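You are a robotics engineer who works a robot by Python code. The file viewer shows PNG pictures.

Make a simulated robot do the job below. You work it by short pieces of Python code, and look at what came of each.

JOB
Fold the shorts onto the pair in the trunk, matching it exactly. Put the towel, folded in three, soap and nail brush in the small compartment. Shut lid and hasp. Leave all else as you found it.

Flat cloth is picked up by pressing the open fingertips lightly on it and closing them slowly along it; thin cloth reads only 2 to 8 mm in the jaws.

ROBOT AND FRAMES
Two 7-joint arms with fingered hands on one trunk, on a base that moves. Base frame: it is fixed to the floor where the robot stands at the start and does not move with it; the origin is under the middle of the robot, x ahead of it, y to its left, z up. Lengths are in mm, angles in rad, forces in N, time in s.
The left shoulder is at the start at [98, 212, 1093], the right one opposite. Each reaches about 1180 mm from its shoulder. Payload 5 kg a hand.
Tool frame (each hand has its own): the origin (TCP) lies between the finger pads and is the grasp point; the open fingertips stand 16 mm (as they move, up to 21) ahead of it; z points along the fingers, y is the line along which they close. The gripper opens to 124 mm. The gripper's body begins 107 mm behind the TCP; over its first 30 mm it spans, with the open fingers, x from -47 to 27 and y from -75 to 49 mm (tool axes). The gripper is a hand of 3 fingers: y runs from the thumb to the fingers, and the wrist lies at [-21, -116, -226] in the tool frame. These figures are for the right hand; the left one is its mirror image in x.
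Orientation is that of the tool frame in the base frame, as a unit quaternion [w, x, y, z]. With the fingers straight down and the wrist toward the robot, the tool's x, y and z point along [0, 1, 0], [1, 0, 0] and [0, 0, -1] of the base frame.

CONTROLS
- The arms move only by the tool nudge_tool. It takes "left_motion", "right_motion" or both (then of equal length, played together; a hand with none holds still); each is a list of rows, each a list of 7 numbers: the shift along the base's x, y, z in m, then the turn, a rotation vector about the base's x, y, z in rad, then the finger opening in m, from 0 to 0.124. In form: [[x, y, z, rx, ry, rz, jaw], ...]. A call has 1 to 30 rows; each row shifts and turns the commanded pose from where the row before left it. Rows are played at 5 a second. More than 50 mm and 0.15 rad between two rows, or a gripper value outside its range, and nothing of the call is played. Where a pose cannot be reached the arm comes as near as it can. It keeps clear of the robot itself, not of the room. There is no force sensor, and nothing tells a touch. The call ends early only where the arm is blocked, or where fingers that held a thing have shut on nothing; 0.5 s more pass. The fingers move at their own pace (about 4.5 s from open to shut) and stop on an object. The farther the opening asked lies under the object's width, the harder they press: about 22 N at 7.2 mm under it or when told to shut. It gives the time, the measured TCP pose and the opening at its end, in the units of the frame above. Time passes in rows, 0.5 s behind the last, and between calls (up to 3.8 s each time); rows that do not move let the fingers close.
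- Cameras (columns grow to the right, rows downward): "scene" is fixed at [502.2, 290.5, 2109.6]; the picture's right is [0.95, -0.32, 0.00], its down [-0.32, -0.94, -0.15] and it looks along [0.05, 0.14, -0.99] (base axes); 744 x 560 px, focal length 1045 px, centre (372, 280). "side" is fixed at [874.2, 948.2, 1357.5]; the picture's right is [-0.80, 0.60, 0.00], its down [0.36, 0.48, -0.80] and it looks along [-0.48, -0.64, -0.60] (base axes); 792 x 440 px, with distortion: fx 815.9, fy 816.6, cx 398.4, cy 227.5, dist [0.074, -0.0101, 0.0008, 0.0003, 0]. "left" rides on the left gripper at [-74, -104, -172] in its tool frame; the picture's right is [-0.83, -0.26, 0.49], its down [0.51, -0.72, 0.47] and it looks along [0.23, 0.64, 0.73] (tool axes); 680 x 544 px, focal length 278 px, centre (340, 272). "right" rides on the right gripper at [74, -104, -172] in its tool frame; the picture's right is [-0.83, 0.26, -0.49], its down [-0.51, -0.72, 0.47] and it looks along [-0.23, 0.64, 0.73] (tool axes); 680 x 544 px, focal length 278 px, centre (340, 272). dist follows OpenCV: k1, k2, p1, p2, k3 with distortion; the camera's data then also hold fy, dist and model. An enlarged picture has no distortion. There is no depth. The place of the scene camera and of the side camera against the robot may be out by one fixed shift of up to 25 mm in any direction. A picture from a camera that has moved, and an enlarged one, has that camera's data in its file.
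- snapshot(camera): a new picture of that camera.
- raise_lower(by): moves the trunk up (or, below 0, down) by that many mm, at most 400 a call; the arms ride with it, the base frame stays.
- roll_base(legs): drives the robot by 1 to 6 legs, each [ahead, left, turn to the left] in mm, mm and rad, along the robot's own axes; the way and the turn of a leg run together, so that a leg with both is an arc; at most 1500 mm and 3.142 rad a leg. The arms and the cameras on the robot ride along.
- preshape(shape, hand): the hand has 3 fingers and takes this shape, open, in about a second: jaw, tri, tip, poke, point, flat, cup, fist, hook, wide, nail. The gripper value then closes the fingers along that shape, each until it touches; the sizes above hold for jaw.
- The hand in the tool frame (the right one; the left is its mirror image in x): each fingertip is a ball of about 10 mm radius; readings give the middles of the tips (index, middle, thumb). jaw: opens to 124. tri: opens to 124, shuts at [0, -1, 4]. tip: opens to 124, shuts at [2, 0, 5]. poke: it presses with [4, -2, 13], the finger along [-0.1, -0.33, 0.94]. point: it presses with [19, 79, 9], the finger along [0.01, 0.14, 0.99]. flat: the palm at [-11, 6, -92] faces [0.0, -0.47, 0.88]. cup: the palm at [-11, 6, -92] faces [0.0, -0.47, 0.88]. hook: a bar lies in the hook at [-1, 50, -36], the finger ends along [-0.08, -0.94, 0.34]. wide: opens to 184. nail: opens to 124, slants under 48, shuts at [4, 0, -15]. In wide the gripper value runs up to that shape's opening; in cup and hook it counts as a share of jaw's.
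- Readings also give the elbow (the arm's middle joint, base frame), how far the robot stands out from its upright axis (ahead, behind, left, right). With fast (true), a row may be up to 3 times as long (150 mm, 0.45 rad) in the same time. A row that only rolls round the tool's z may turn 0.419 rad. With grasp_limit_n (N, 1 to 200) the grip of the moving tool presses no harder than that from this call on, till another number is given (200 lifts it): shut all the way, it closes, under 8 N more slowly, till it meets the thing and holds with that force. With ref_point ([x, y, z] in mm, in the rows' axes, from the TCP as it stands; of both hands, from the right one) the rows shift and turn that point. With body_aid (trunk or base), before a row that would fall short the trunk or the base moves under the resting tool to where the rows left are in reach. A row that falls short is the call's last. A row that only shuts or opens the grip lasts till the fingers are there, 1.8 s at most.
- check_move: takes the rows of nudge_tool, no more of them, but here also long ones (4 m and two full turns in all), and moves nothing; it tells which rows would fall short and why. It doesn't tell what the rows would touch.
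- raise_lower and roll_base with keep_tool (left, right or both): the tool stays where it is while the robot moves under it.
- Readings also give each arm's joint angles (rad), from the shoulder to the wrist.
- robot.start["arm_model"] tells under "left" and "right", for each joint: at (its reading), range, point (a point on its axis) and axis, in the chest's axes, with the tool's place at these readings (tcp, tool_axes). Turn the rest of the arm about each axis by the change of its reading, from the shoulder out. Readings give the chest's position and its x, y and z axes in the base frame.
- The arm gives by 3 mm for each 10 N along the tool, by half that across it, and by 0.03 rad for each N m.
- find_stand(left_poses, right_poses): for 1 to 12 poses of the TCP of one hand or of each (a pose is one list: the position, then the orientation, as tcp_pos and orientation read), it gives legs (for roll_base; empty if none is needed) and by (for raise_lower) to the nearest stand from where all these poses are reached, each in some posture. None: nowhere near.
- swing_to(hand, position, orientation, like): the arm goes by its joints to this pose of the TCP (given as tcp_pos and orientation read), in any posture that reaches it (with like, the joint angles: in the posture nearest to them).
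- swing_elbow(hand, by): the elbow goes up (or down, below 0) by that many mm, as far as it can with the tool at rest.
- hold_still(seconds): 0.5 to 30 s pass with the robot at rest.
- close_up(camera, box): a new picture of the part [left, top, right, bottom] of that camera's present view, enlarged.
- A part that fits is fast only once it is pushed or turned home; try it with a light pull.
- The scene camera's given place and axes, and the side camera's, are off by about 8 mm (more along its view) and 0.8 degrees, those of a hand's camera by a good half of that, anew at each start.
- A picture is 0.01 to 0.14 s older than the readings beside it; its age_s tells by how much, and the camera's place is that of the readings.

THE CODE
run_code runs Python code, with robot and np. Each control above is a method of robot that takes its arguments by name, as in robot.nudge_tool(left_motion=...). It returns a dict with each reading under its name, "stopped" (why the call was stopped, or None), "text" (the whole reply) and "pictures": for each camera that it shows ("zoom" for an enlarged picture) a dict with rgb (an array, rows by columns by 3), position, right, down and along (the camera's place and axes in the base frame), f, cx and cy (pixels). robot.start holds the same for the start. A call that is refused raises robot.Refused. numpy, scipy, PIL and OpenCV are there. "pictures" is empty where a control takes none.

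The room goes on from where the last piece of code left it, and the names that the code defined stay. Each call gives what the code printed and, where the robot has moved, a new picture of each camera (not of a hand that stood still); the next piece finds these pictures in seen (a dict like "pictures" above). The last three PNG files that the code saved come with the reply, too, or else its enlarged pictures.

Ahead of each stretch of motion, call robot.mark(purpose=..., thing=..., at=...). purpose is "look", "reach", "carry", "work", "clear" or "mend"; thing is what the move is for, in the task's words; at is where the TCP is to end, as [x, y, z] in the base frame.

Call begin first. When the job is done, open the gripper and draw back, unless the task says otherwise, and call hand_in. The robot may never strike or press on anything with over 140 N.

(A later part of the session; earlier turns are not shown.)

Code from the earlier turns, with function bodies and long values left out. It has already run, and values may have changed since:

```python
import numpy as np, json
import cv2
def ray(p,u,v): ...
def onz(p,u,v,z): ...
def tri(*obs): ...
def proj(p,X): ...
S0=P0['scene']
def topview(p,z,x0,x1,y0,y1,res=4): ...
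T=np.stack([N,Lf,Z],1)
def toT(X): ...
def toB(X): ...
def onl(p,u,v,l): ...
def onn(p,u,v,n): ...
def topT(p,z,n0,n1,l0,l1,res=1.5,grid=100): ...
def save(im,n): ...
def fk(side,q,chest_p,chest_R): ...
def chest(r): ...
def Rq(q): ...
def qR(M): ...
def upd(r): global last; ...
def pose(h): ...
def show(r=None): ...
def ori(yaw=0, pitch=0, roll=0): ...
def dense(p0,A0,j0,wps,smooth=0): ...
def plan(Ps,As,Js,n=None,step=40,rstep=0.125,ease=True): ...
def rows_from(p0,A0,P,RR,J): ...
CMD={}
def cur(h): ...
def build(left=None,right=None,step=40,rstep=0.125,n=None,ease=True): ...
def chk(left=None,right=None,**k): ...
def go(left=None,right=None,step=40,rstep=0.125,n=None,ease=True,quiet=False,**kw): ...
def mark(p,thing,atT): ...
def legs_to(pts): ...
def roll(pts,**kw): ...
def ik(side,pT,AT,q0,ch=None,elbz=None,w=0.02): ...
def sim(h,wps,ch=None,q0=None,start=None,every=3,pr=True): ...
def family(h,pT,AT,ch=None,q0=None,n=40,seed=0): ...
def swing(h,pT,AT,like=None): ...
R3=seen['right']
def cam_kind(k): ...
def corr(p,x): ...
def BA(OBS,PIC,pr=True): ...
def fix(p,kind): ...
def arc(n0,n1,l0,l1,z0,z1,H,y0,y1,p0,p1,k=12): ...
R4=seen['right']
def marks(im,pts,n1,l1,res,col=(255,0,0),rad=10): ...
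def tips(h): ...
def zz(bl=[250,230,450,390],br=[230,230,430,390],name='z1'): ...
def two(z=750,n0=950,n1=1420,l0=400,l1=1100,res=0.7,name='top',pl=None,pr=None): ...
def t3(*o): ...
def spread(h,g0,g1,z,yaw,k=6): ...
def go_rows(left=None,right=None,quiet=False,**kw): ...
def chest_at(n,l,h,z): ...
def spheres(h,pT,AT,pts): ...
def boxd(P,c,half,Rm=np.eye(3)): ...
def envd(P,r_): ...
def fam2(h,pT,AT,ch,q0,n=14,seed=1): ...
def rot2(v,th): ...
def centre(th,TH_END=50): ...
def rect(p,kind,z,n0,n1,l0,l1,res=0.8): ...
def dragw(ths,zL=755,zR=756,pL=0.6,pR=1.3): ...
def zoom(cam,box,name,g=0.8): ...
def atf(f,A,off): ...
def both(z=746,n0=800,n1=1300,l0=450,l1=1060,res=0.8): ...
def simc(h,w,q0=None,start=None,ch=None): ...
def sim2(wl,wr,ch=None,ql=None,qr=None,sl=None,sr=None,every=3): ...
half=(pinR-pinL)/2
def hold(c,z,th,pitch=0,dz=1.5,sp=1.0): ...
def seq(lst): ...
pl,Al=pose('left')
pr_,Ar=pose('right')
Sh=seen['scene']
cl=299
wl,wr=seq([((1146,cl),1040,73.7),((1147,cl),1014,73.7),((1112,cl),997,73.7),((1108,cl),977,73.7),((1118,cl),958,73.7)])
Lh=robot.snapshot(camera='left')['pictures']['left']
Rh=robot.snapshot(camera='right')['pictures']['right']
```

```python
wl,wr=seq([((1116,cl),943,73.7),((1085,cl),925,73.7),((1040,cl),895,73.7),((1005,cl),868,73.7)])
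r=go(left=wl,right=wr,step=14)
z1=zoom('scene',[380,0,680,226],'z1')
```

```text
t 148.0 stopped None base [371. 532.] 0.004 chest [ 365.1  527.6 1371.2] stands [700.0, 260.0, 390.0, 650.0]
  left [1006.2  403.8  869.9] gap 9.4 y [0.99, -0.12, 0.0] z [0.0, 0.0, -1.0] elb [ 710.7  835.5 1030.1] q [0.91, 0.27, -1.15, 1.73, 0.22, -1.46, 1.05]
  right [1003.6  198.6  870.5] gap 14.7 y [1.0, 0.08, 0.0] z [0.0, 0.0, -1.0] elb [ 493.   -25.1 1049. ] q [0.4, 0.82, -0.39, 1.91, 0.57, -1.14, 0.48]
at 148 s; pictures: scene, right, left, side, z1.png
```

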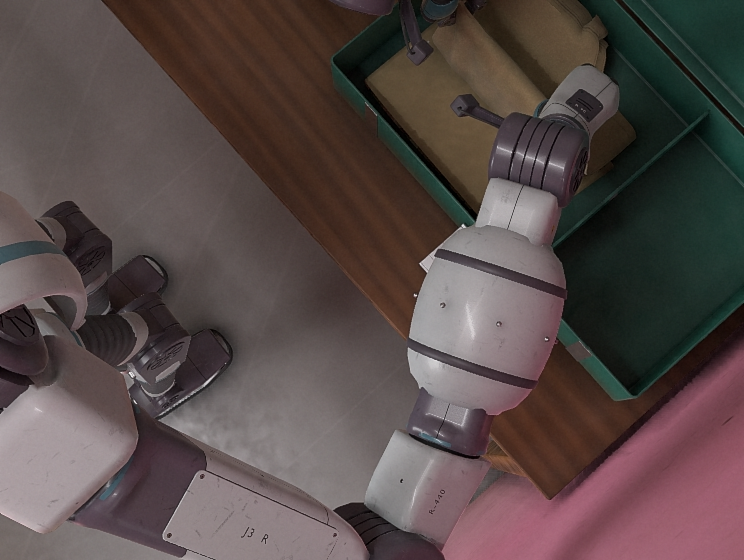

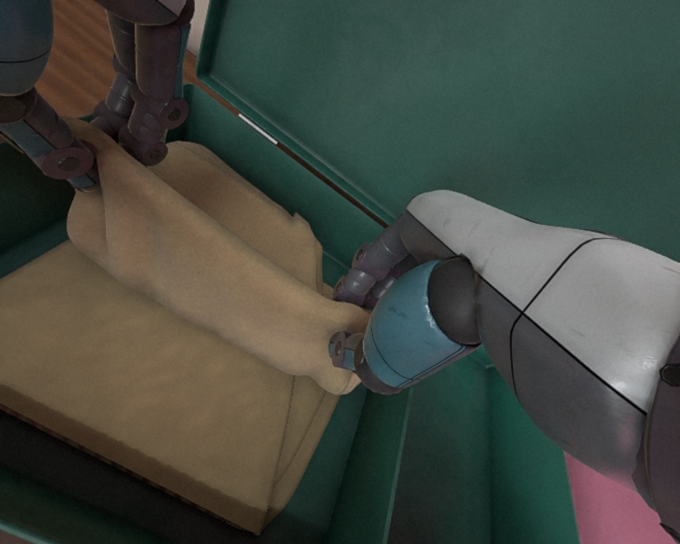

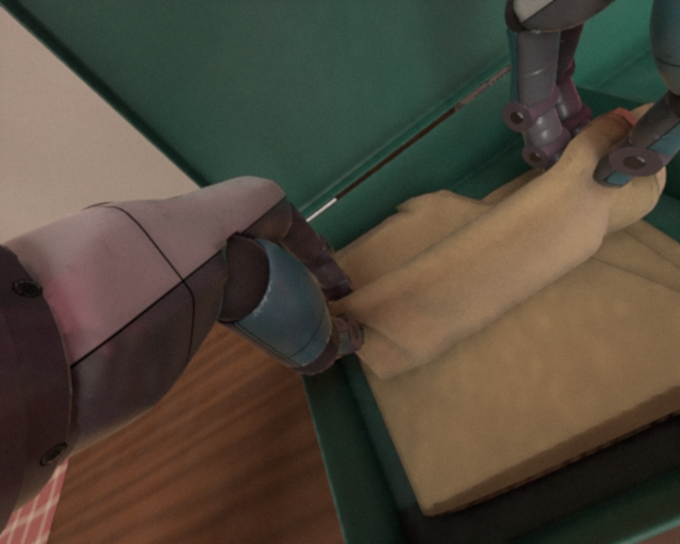

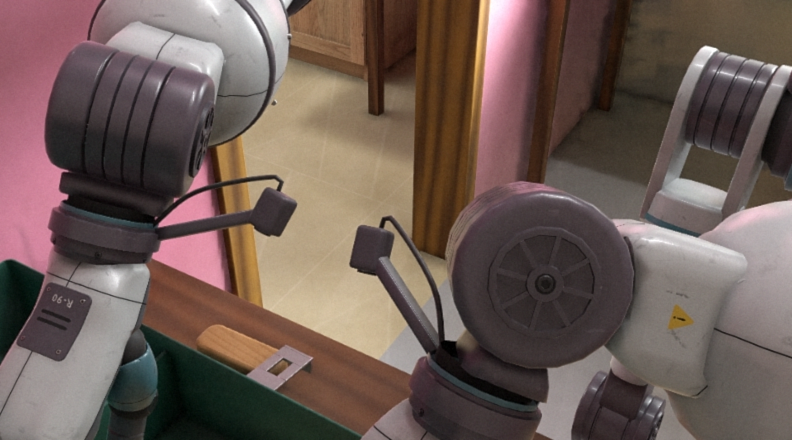

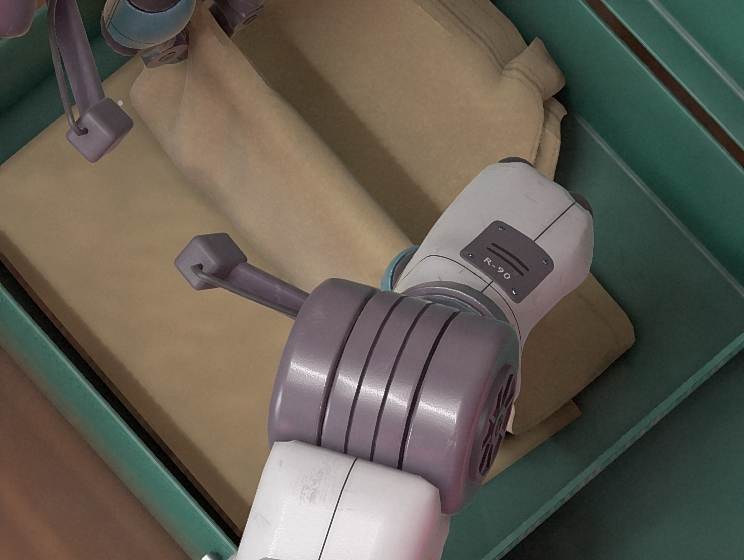

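```python
Lh=seen['left'];Rh=seen['right'];Sh=seen['scene']
def ontool(pic,kind,h,u,v,x=0):
    o,d=ray(fix(pic,kind),u,v);p,A=pose(h);o=A.T@(toT(o)-p);d=A.T@toT(d);return o+d*(x-o[0])/d[0]
for uv in [(88,191),(72,186),(45,172),(15,147),(0,135)]: print('L thumb outer',ontool(Rh,'R','left',*uv))
for uv in [(600,186),(630,180),(655,168),(678,150)]: print('R thumb outer',ontool(Lh,'L','right',*uv))
print('loop top',ontool(Lh,'L','right',603,115),ontool(Rh,'R','left',85,122))
print('hem corner',toT(onz(fix(Sh,'S'),636,135,755)),'waist corner',toT(onz(fix(Sh,'S'),608,44,758)))
print('waist L corner',toT(onz(fix(Rh,'R'),168,143,760)),toT(onz(fix(Rh,'R'),190,141,760)))
print('front rim inner',onz(fix(Rh,'R'),0,497,837)@T,onz(fix(Rh,'R'),60,530,837)@T)
z1=zoom('right',[0,40,250,240],'z1');z2=zoom('left',[480,40,680,240],'z2')
```

```text
L thumb outer [ 0.  -1.7 29.4]
L thumb outer [  0.  -10.2  19.6]
L thumb outer [  0.  -21.3   1.9]
L thumb outer [  0.  -29.4 -19. ]
L thumb outer [  0.  -32.8 -27.3]
R thumb outer [ 0.  -1.4 25.4]
R thumb outer [  0.  -16.7  11.4]
R thumb outer [  0.  -25.9  -2.9]
R thumb outer [  0.  -31.6 -17.7]
loop top [  0.    6.6 -27.8] [  0.    5.5 -23.6]
hem corner [1111.   137.5  755. ] waist corner [1169.5  254.5  758. ]
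waist L corner [1164.5  466.4  760. ] [1190.4  455.4  760. ]
front rim inner [861.2 308.  837. ] [858.8 279.9 837. ]
at 148 s; pictures: z1.png, z2.png
```

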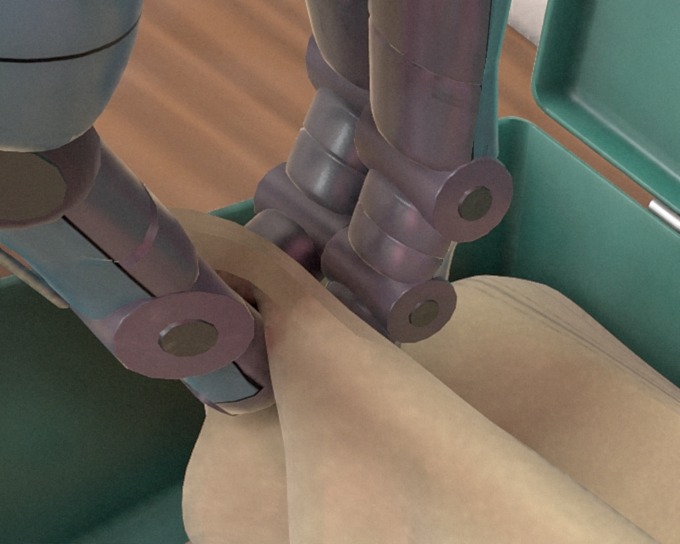

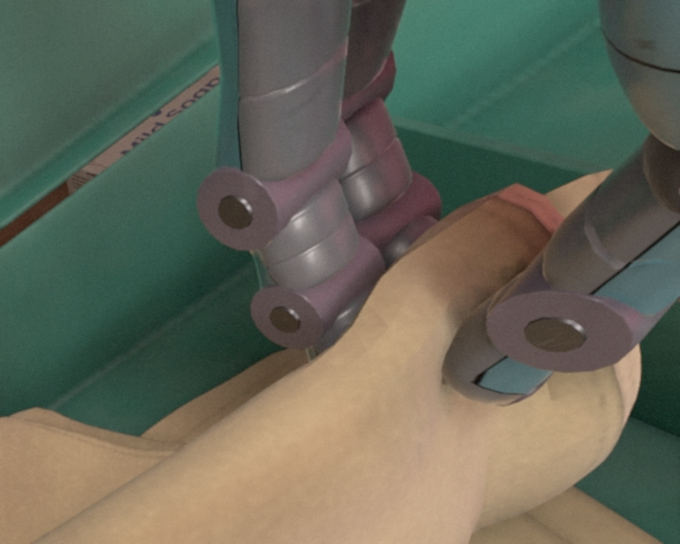

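```python
Lsoap=z2
print('soap seen at',[toT(onz(fix(z2,'L'),u,v,765)) for u,v in [(70,185),(215,78)]])
wl,wr=seq([((965,294),833,74.3),((932,292),808,75)])
r=go(left=wl,right=wr,step=12)
Sh=robot.snapshot(camera='scene')['pictures']['scene']
def scn(z=760,name='top',p=None):
    p=p or robot.snapshot(camera='scene')['pictures']['scene']
    a=topT(fix(p,'S'),z,830,1200,80,480,res=0.6,grid=50);b=topT(fix(S0,'S'),750,830,1200,80,480,res=0.6,grid=50)
    im=np.hstack([a,b]);save(np.clip(255*(im/255.)**0.75*1.2,0,255).astype(np.uint8),name)
scn()
```

```text
soap seen at [array([1291.2,  123.7,  765. ]), array([1287.1,   34.8,  765. ])]
t 150.6 stopped None base [371. 532.] 0.004 chest [ 365.1  527.6 1371.4] stands [630.0, 260.0, 400.0, 660.0]
  left [936.1 396.2 809.3] gap 9.4 y [0.99, -0.14, 0.0] z [0.0, 0.0, -1.0] elb [670.5 848.4 998.9] q [0.81, 0.3, -1.24, 1.79, 0.12, -1.43, 1.13]
  right [928.1 191.7 810.5] gap 14.7 y [1.0, 0.05, -0.0] z [-0.0, -0.01, -1.0] elb [ 420.1  -37.7 1045.9] q [0.17, 0.86, -0.34, 1.99, 0.46, -1.04, 0.56]
at 151 s; pictures: scene, right, left, side, top.png
```

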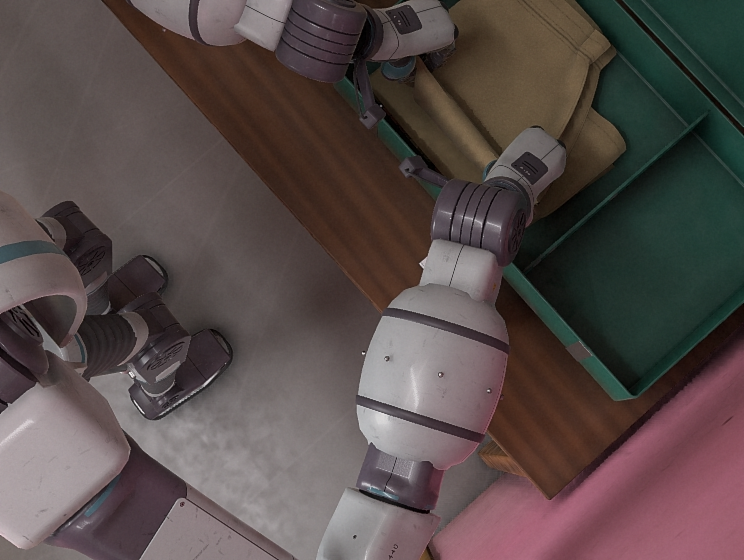

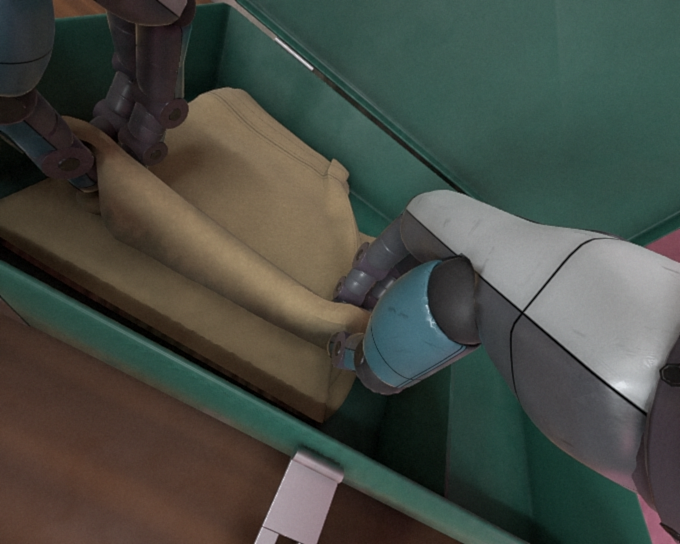

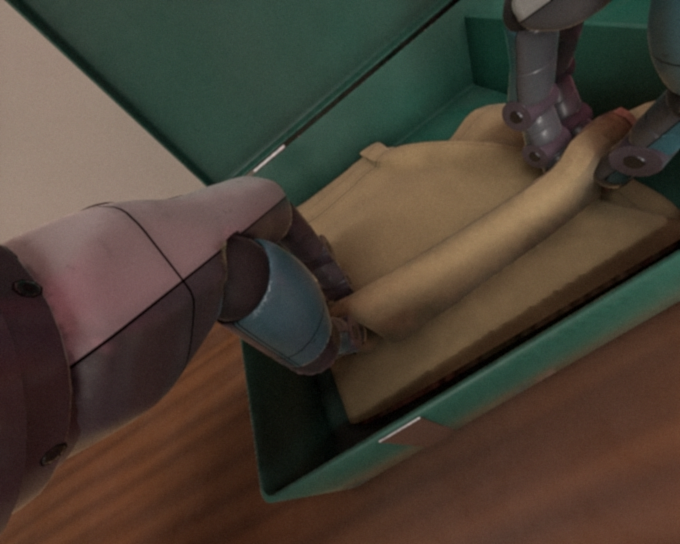

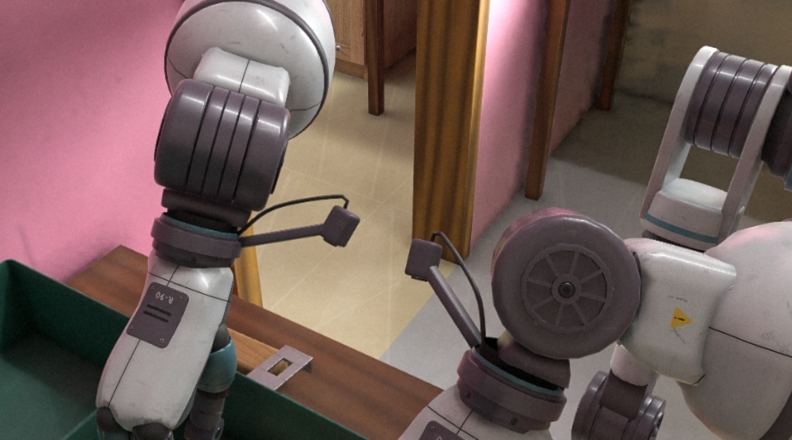

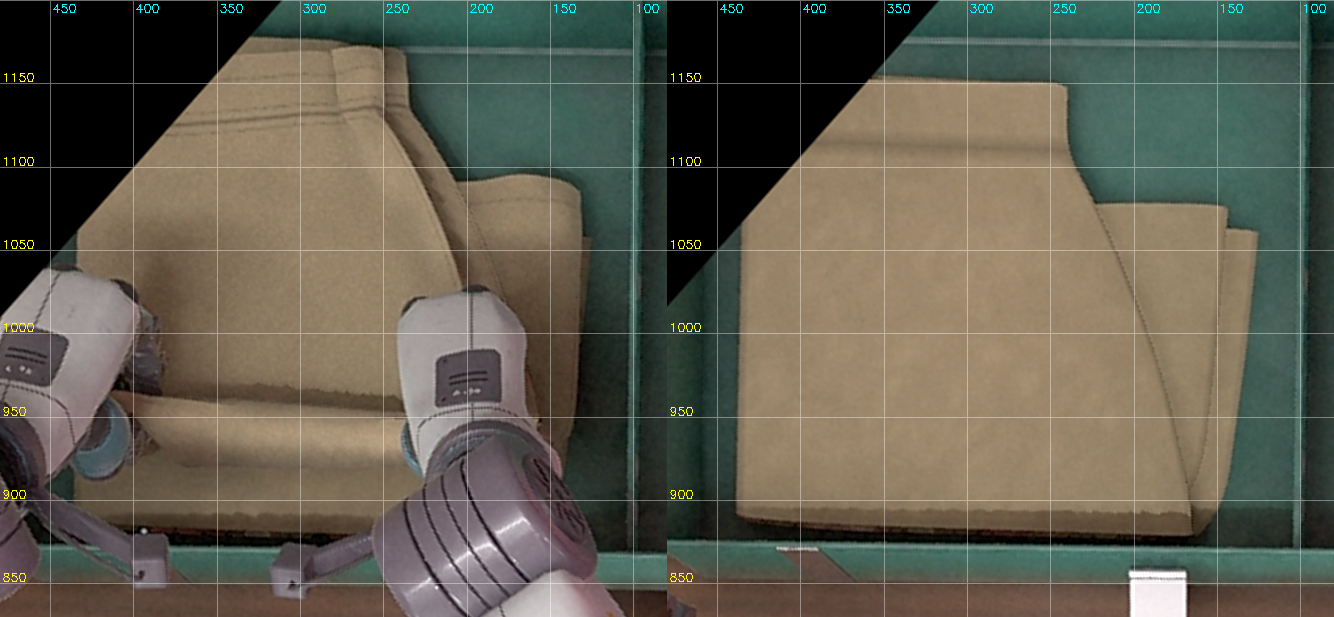

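```python
wl,wr=seq([((922,293),812,74.5,-3),((912,293),812,74,-5)])
r=go(left=wl,right=wr,step=6)
scn()
```

```text
t 152.1 stopped None base [371. 532.] 0.004 chest [ 364.9  527.7 1371.4] stands [620.0, 260.0, 390.0, 670.0]
  left [914.2 397.8 813.5] gap 9.3 y [0.99, -0.12, -0.08] z [-0.08, 0.01, -1.0] elb [668.6 843.9 997. ] q [0.8, 0.29, -1.22, 1.82, 0.18, -1.5, 1.12]
  right [909.8 193.1 814.2] gap 14.7 y [0.99, 0.07, -0.09] z [-0.09, -0.01, -1.0] elb [ 426.4  -45.9 1056. ] q [0.19, 0.88, -0.36, 2.0, 0.54, -1.12, 0.55]
at 152 s; pictures: scene, right, left, side, top.png
```

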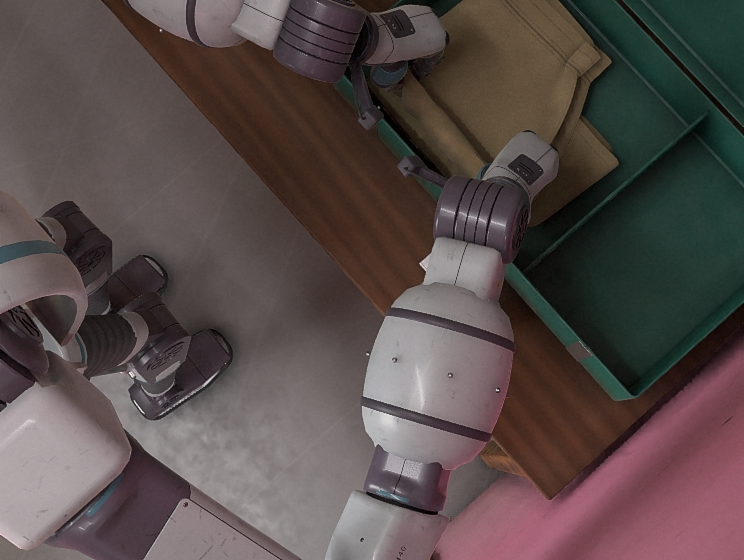

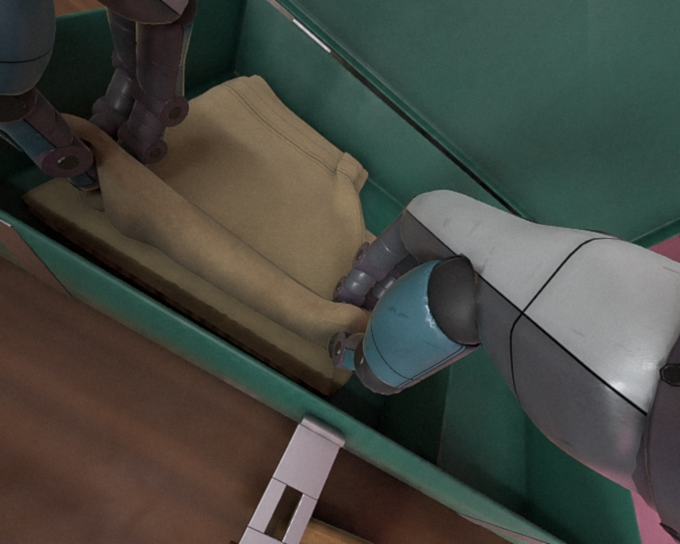

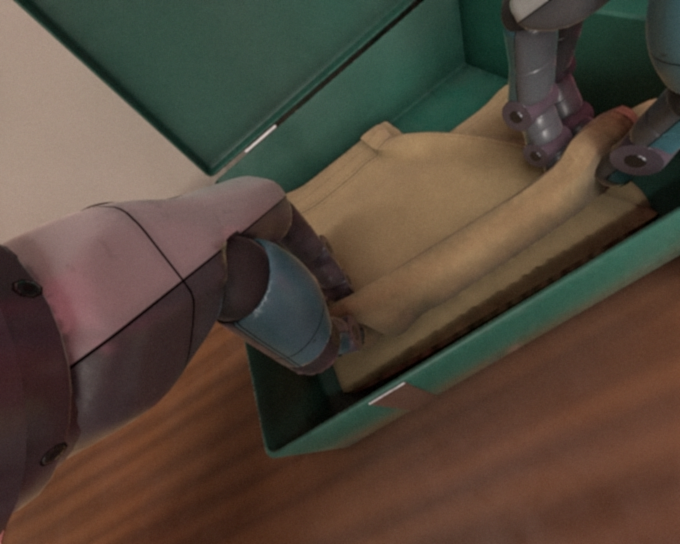

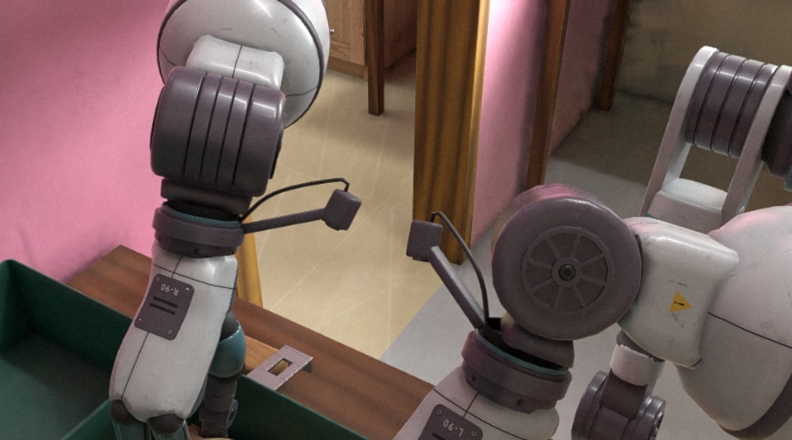

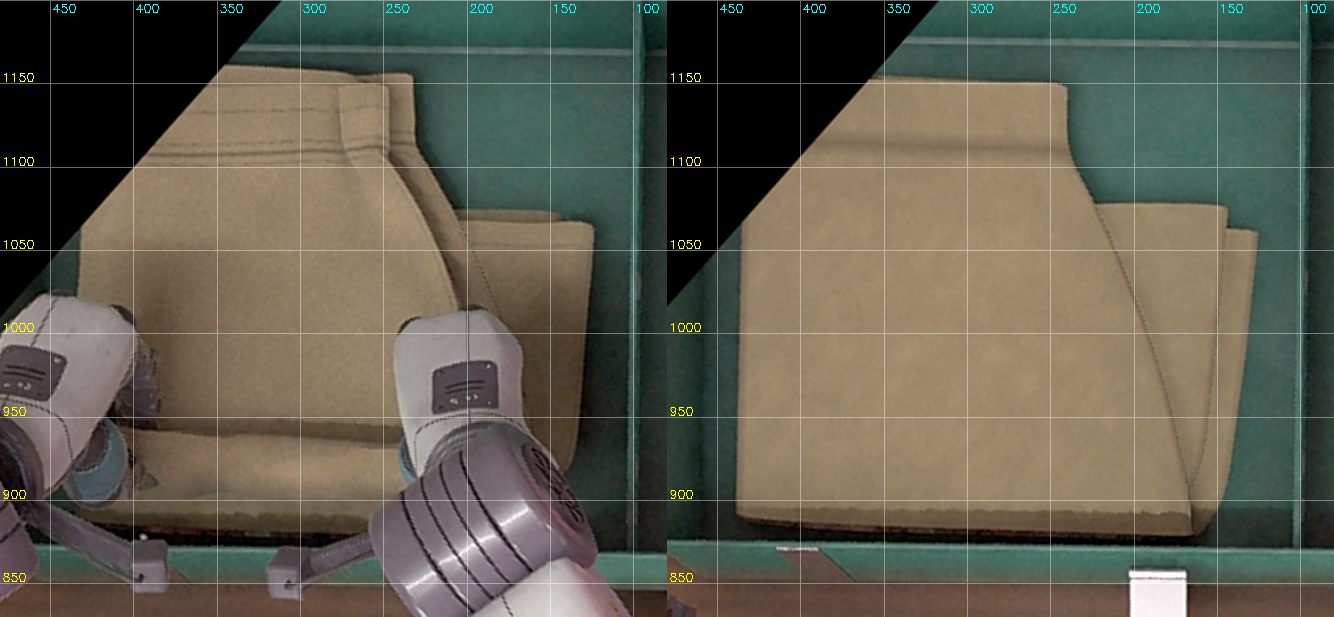

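```python
steps=[(914,808,0),(915,806,17),(916,808,23),(916,812,29),(915,819,35),(913,828,41),(911,840,46),(910,856,50),(912,875,50),(920,895,50)]
wl=[];wr=[]
for n_,z_,g_ in steps:
    a,b=hold((n_,293),z_,74,-6);wl.append((*a,g_));wr.append((*b,g_+(4 if g_ else 0)))
mark('clear','shorts',wr[-1][0])
r=go_rows(left=wl,right=wr)
scn()
```

```text
129.0, 1063.2]
left joints allow a turn about the tool's z of: [4.189, -0.524]
right joints allow a turn about the tool's z of: [1.047, -3.665]
trunk travel left (down, up): [-551.0, 13.0]
robot x, y, heading: [132.1, 630.4, 0.413]
stands out: [640.0, 260.0, 390.0, 670.0]
chest position: [124.8, 630.5, 1371.5]
chest axes: [[0.9054, 0.3891, -0.17], [-0.3951, 0.9186, -0.0015], [0.1556, 0.0685, 0.9854]]
stopped in row 10 (right hand): the arm was blocked; the commanded pose is now the measured one
t 155.6 stopped stopped in row 10 (right hand): the arm was blocked; the commanded pose is now the measured one base [370. 527.] 0.008 chest [ 363.1  530.4 1371.5] stands [640.0, 260.0, 390.0, 670.0]
  left [918.1 398.7 891.4] gap 47.7 y [0.99, -0.12, -0.1] z [-0.1, 0.01, -0.99] elb [ 694.9  836.9 1015.9] q [0.86, 0.27, -1.15, 1.9, 0.27, -1.65, 1.08]
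  right [912.3 196.4 890. ] gap 51.4 y [0.99, 0.07, -0.11] z [-0.1, -0.01, -0.99] elb [ 441.5  -48.9 1063.2] q [0.24, 0.89, -0.28, 2.09, 0.63, -1.29, 0.52]
at 156 s; pictures: scene, right, left, side, top.png
```

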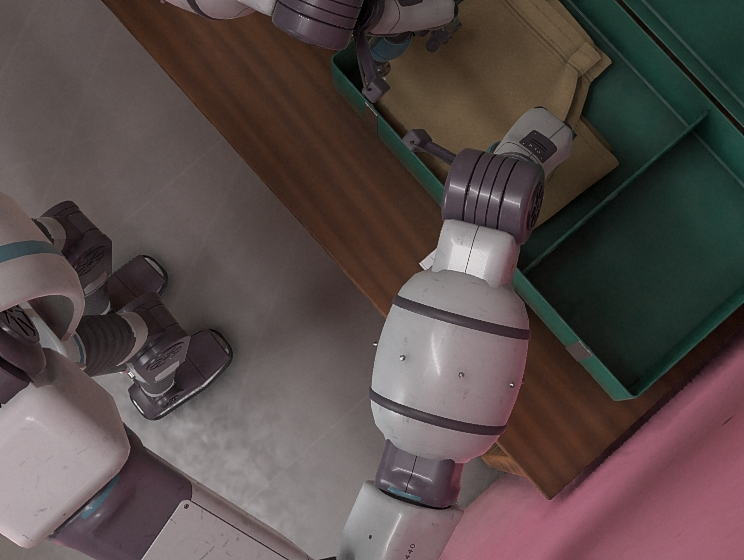

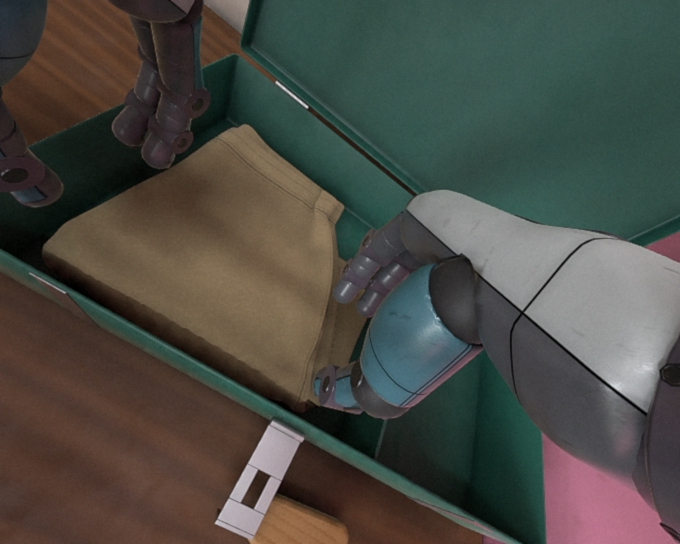

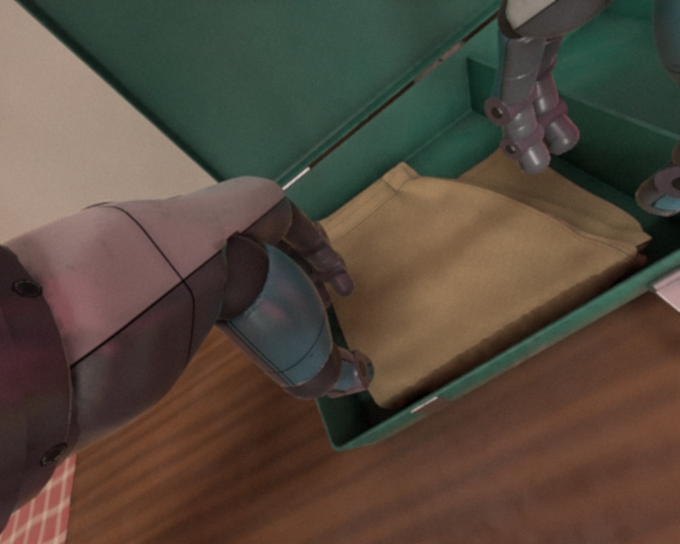

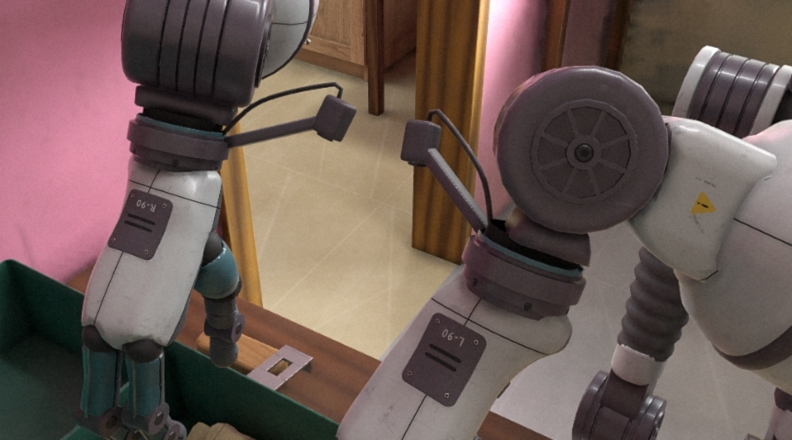

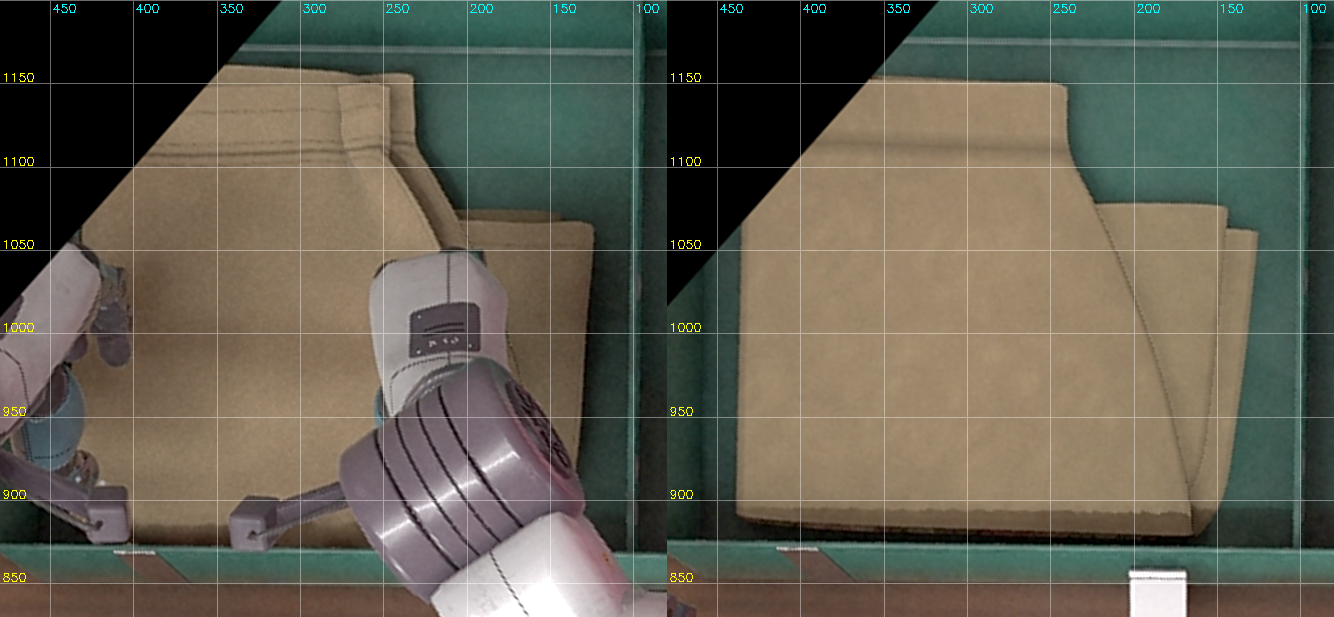

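```python
Lh=seen['left'];Rh=seen['right']
z1=zoom('right',[20,100,380,420],'z1');z2=zoom('left',[330,130,680,430],'z2');z3=zoom('side',[130,360,330,440],'z3')
for nm,a,b in [('waist corner inner',(420,176),(343,207)),('waist corner outer',(403,162),(338,209)),('front R corner outer',(640,252),(298,404)),('front R corner inner',(652,238),(312,400))]:
    print(nm,t3((Lh,'L',*a),(Rh,'R',*b)))
for z_ in (765,775): print(z_,[toT(onz(fix(Rh,'R'),*uv,z_)) for uv in [(43,250),(245,124),(130,186)]],[toT(onz(fix(Lh,'L'),*uv,z_)) for uv in [(383,408),(335,320)]])
```

```text
waist corner inner (array([1073.9,  245.4,  822.8]), [12.3, 12.3])
waist corner outer (array([1137.9,  239.3,  776.2]), [4.6, 4.6])
front R corner outer (array([870.1, 180.3, 801. ]), [2.4, 2.4])
front R corner inner (array([874.1, 173.6, 812.7]), [0.1, 0.1])
765 [array([883.6, 439.4, 765. ]), array([1171.6,  421.4,  765. ]), array([982. , 441.9, 765. ])] [array([881.5, 436.6, 765. ]), array([1001.3,  442.1,  765. ])]
775 [array([881.6, 433.7, 775. ]), array([1160.2,  416.2,  775. ]), array([976.8, 436.2, 775. ])] [array([879.7, 433.4, 775. ]), array([995.6, 438.8, 775. ])]
at 156 s; pictures: z1.png, z2.png, z3.png
```

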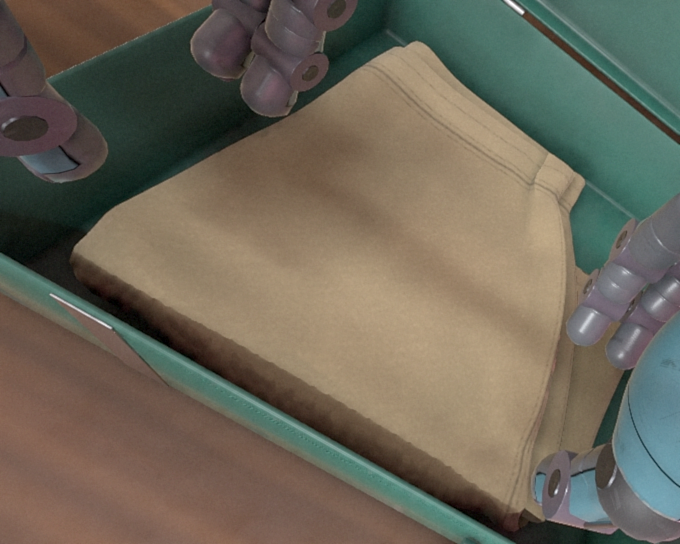

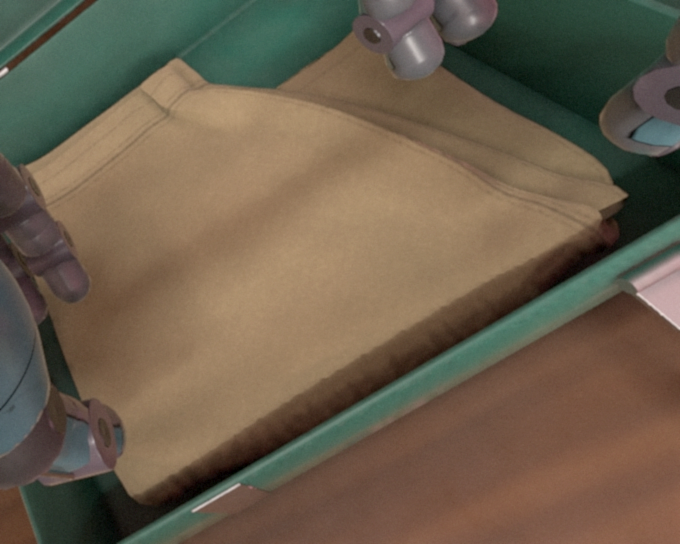

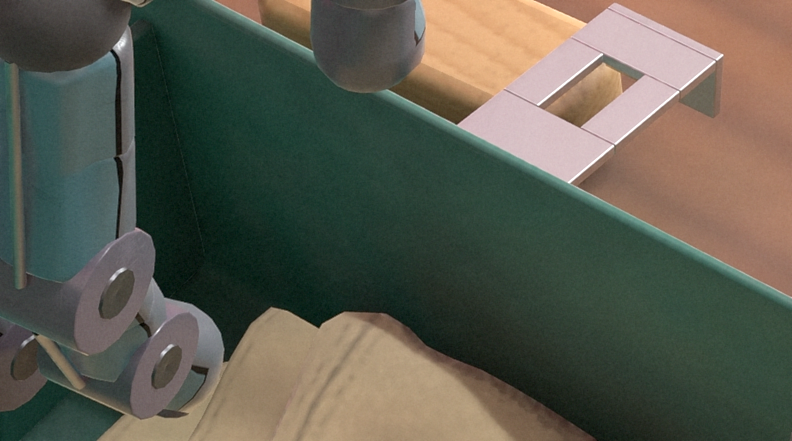

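```python
print(t3((z3,'D',272,308),(z2,'L',627,195)),t3((z3,'D',345,314),(z2,'L',600,217)))
print(t3((z3,'D',272,308),(z2,'L',627,195),(z1,'R',540,520)))
Sh=seen['scene']
# has the trunk shifted?
a=S0['rgb'].astype(float).mean(2);b=Sh['rgb'].astype(float).mean(2)
for nm,(x0,y0,x1,y1) in dict(FR=(590,330,680,410),FL=(322,45,345,95),divB=(680,95,735,140),table=(520,460,590,510)).items():
    res=cv2.matchTemplate(b[y0-6:y1+6,x0-6:x1+6].astype(np.float32),a[y0:y1,x0:x1].astype(np.float32),cv2.TM_CCOEFF_NORMED);print(nm,np.array(np.unravel_index(res.argmax(),res.shape))[::-1]-6,round(float(res.max()),2))
save(np.hstack([rect(R3,'R',740,700,1250,1000,1380,0.6),rect(R4,'R',740,700,1250,1000,1380,0.6)]),'top')
```

```text
(array([880.8, 153.4, 783. ]), [1.4, 1.4]) (array([877.7, 172.4, 789.8]), [1.3, 1.3])
(array([879.8, 153.2, 781.7]), [2.0, 1.4, 1.9])
FR [0 0] 0.84
FL [0 0] 0.6
divB [0 0] 0.98
table [0 0] 0.97
at 156 s; pictures: top.png
```

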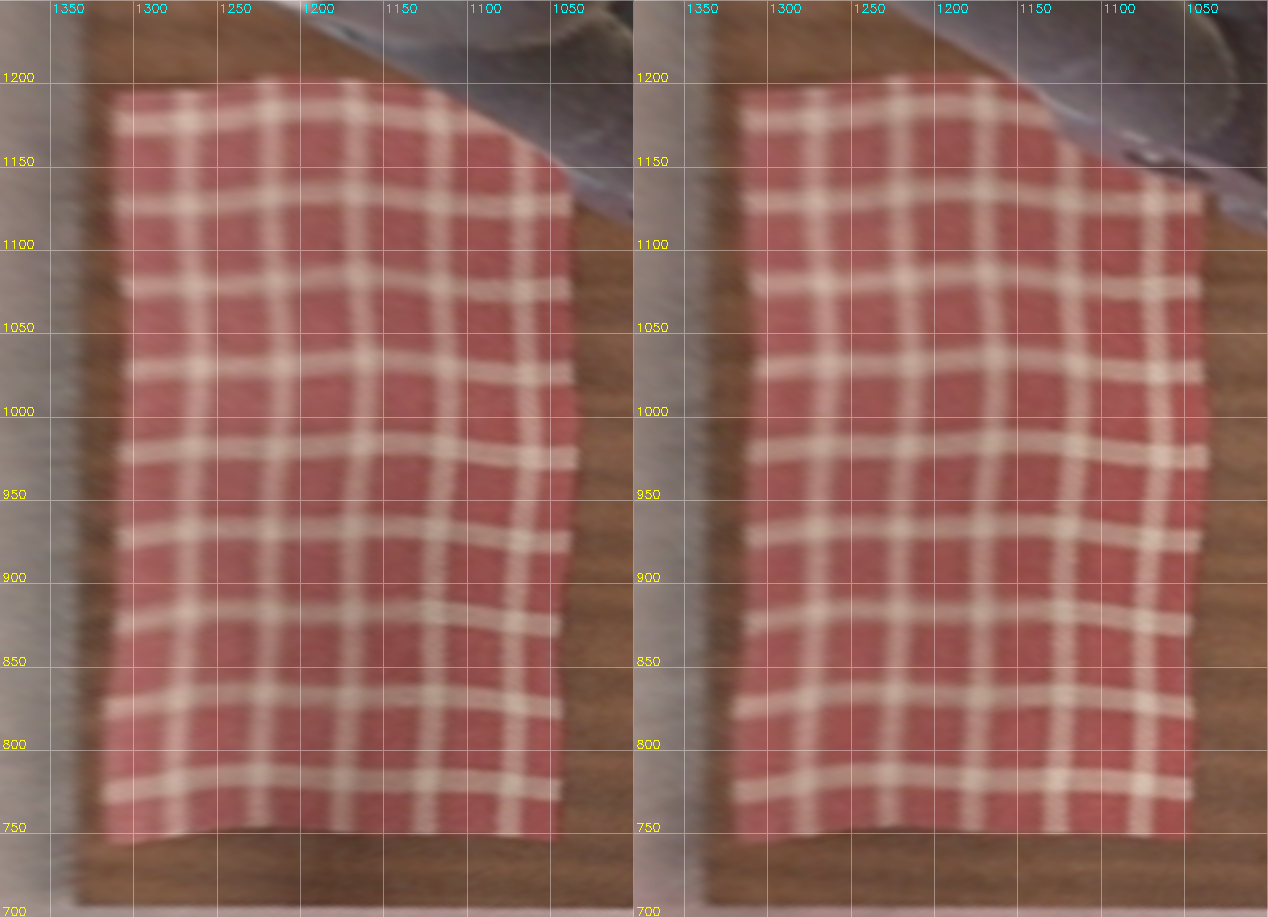

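```python
def spheres(h,pT,AT,pts):
    m=1 if h=='right' else -1;S=[]
    for c,r_ in [((-5,-15,-115),42),((-10,-60,-165),50),((74,-104,-172),24),((-4,40,-50),24),((0,-45,-50),22),((-4,35,-95),26)]:
        S.append((pT+AT@np.array([c[0]*m,c[1],c[2]]),r_))
    w=pts[5];e=pts[3];sh=pts[1];f=pts[4];u=(f-w)/np.linalg.norm(f-w)
    S.append((w,62))
    for d,r_ in [(90,55),(130,70),(170,72),(210,64),(280,50),(350,60)]: S.append((w+u*d,r_))
    S.append((e,98))
    for t in(.2,.4,.6): S.append((e+(sh-e)*t,64))
    return np.array([s_[0] for s_ in S]),np.array([s_[1] for s_ in S],float)
mark('reach','towel',[973,1075,800])
r=roll([(370,660,0)])
wl=[([950,760,900],ori(-3),100),([973,1072,830],ori(0),124)]
wr=[([930,480,915],ori(15),40),([940,600,915],ori(30),32)]
_=sim2(wl+[([973,1072,745],),([973,690,745],)],wr+[([940,600,915],),([900,380,915],ori(20))],every=3)
```

```text
legs [[0.78, 132.62, -0.01]]
t 157.6 stopped None base [368. 657.] -0.008 chest [ 365.   657.7 1371.4] stands [640.0, 260.0, 380.0, 680.0]
  left [918.1 521.9 890.7] gap 47.7 y [0.99, -0.13, -0.1] z [-0.1, 0.02, -0.99] elb [ 698.3  965.  1015.9] q [0.87, 0.27, -1.15, 1.9, 0.27, -1.65, 1.08]
  right [910.8 319.7 888.8] gap 51.4 y [0.99, 0.06, -0.11] z [-0.11, -0.01, -0.99] elb [ 437.1   81.5 1063. ] q [0.24, 0.89, -0.28, 2.09, 0.63, -1.29, 0.52]
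0 err 0.0 0.0 arms 34 L {} [ 694.  981. 1018.] [0.86, 0.31, -1.14, 1.93, 0.28, -1.64, 1.08] R {} [ 441.   84. 1058.] [0.26, 0.88, -0.29, 2.1, 0.62, -1.3, 0.52]
3 err 0.0 0.0 arms 100 L {} [ 657. 1086. 1037.] [0.81, 0.54, -1.07, 2.05, 0.3, -1.55, 1.06] R {} [ 463.  107. 1037.] [0.32, 0.81, -0.36, 2.14, 0.56, -1.33, 0.51]
6 err 0.0 0.0 arms 168 L {} [ 607. 1179. 1075.] [0.76, 0.77, -0.98, 2.11, 0.36, -1.39, 1.04] R {} [ 488.  135. 1018.] [0.38, 0.74, -0.44, 2.16, 0.51, -1.35, 0.5]
9 err 0.0 0.0 arms 239 L {'leftw': -6} [ 552. 1248. 1124.] [0.68, 0.97, -0.93, 2.06, 0.44, -1.16, 1.0] R {} [ 515.  165. 1002.] [0.44, 0.66, -0.52, 2.16, 0.48, -1.37, 0.46]
12 err 0.0 0.0 arms 314 L {'leftw': -48} [ 510. 1290. 1175.] [0.63, 1.14, -0.9, 1.95, 0.54, -0.92, 0.93] R {} [546. 196. 992.] [0.51, 0.59, -0.6, 2.12, 0.49, -1.37, 0.38]
15 err 0.0 0.0 arms 366 L {'leftw': -50} [ 498. 1292. 1170.] [0.58, 1.14, -0.92, 1.78, 0.54, -0.73, 0.88] R {} [558. 205. 991.] [0.54, 0.57, -0.64, 2.11, 0.52, -1.37, 0.33]
18 err 0.0 0.0 arms 341 L {'leftw': -12, 'table': 33} [ 517. 1254. 1113.] [0.56, 0.99, -0.93, 1.79, 0.38, -0.84, 0.97] R {} [ 525.  163. 1007.] [0.47, 0.67, -0.56, 2.15, 0.57, -1.33, 0.34]
21 err 0.0 0.0 arms 282 L {'table': 33} [ 549. 1196. 1057.] [0.59, 0.81, -0.96, 1.84, 0.25, -1.04, 1.03] R {} [ 491.  123. 1029.] [0.4, 0.77, -0.47, 2.17, 0.62, -1.27, 0.34]
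24 err 0.0 0.0 arms 223 L {'table': 33} [ 584. 1118. 1009.] [0.62, 0.61, -1.01, 1.81, 0.14, -1.2, 1.07] R {} [ 456.   87. 1058.] [0.31, 0.88, -0.38, 2.18, 0.68, -1.2, 0.35]
26 err 0.0 0.0 arms 193 L {'table': 33} [ 601. 1073.  991.] [0.64, 0.51, -1.04, 1.78, 0.09, -1.26, 1.09] R {} [ 439.   70. 1074.] [0.25, 0.93, -0.33, 2.18, 0.71, -1.16, 0.35]
at 158 s; pictures: scene, right, left, side
```

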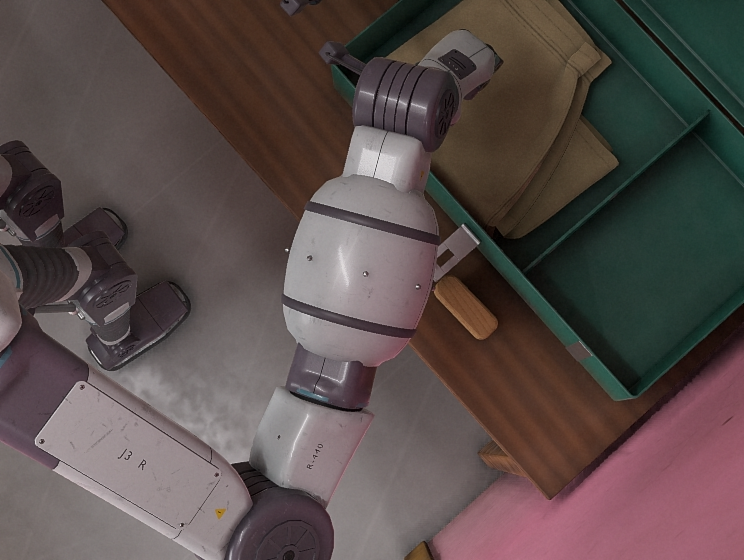

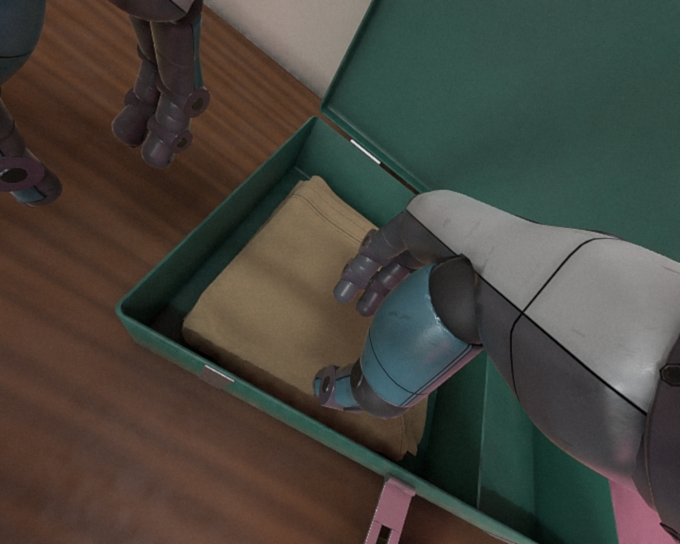

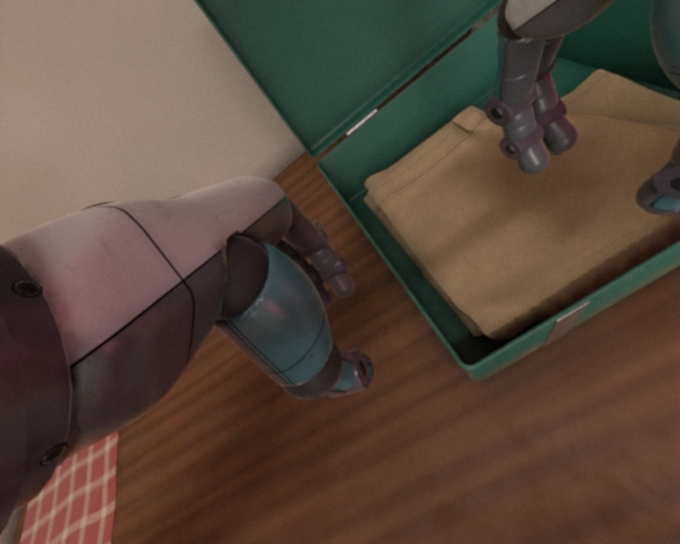

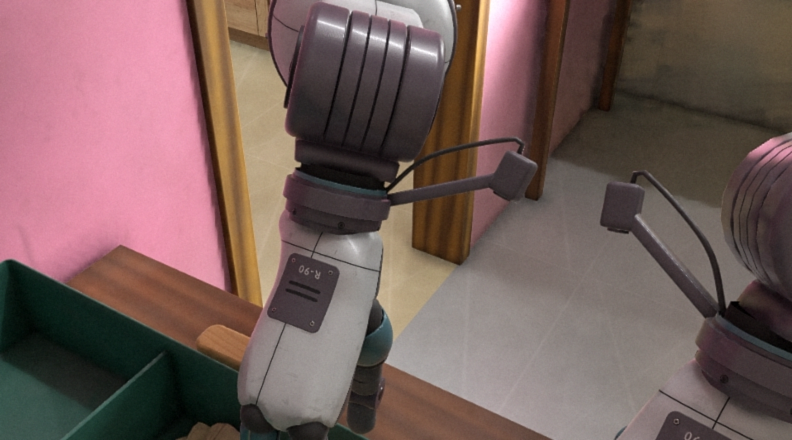

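```python
r=go(left=[([955,760,890],ori(-3),100)],right=[([850,430,900],ori(35),34)],step=30,quiet=True)
r=upd(robot.swing_elbow(hand='left',by=-110));show(r)
CMD.pop('left',None)
_=sim2([([973,1072,830],ori(0)),([973,1072,745],),([973,690,745],)],[([850,430,901],)],every=4)
```

```text
t 161.7 stopped None base [368. 658.] -0.008 chest [ 364.8  660.3 1371.7] stands [680.0, 260.0, 500.0, 690.0]
  left [955.  762.2 890.5] gap 100.5 y [1.0, -0.05, -0.0] z [-0.0, -0.0, -1.0] elb [ 537.6 1071.7  960. ] q [0.45, 0.48, -0.58, 2.09, 0.19, -1.5, 0.67]
  right [851.  431.9 900.4] gap 35.5 y [0.82, 0.57, 0.0] z [0.0, 0.0, -1.0] elb [ 427.4   68.1 1079. ] q [0.22, 0.95, -0.39, 2.24, 0.79, -1.09, 0.16]
0 err 0.0 0.0 arms 225 L {} [ 530. 1086.  964.] [0.44, 0.51, -0.55, 2.09, 0.21, -1.48, 0.66] R {} [ 427.   67. 1081.] [0.22, 0.95, -0.39, 2.24, 0.8, -1.08, 0.16]
4 err 0.0 0.0 arms 369 L {} [ 472. 1178. 1009.] [0.31, 0.72, -0.37, 2.02, 0.4, -1.25, 0.58] R {} [ 427.   66. 1081.] [0.22, 0.95, -0.39, 2.24, 0.8, -1.08, 0.16]
8 err 0.0 0.0 arms 501 L {'leftw': 13} [ 436. 1229. 1052.] [0.21, 0.86, -0.25, 1.84, 0.58, -1.0, 0.45] R {} [ 427.   66. 1081.] [0.22, 0.95, -0.39, 2.24, 0.8, -1.08, 0.16]
12 err 0.0 0.0 arms 414 L {'table': 33} [ 444. 1164.  992.] [0.23, 0.68, -0.35, 1.79, 0.37, -1.0, 0.5] R {} [ 427.   66. 1081.] [0.22, 0.95, -0.39, 2.24, 0.8, -1.08, 0.16]
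16 err 0.0 0.0 arms 258 L {'table': 33} [ 473. 1068.  939.] [0.29, 0.46, -0.48, 1.83, 0.12, -1.17, 0.6] R {} [ 427.   66. 1082.] [0.22, 0.95, -0.39, 2.24, 0.8, -1.08, 0.16]
20 err 0.0 0.0 arms 123 L {'table': 33} [502. 970. 913.] [0.36, 0.25, -0.61, 1.77, -0.08, -1.26, 0.68] R {} [ 427.   66. 1082.] [0.22, 0.95, -0.39, 2.24, 0.8, -1.08, 0.16]
at 162 s; pictures: scene, right, left, side
```

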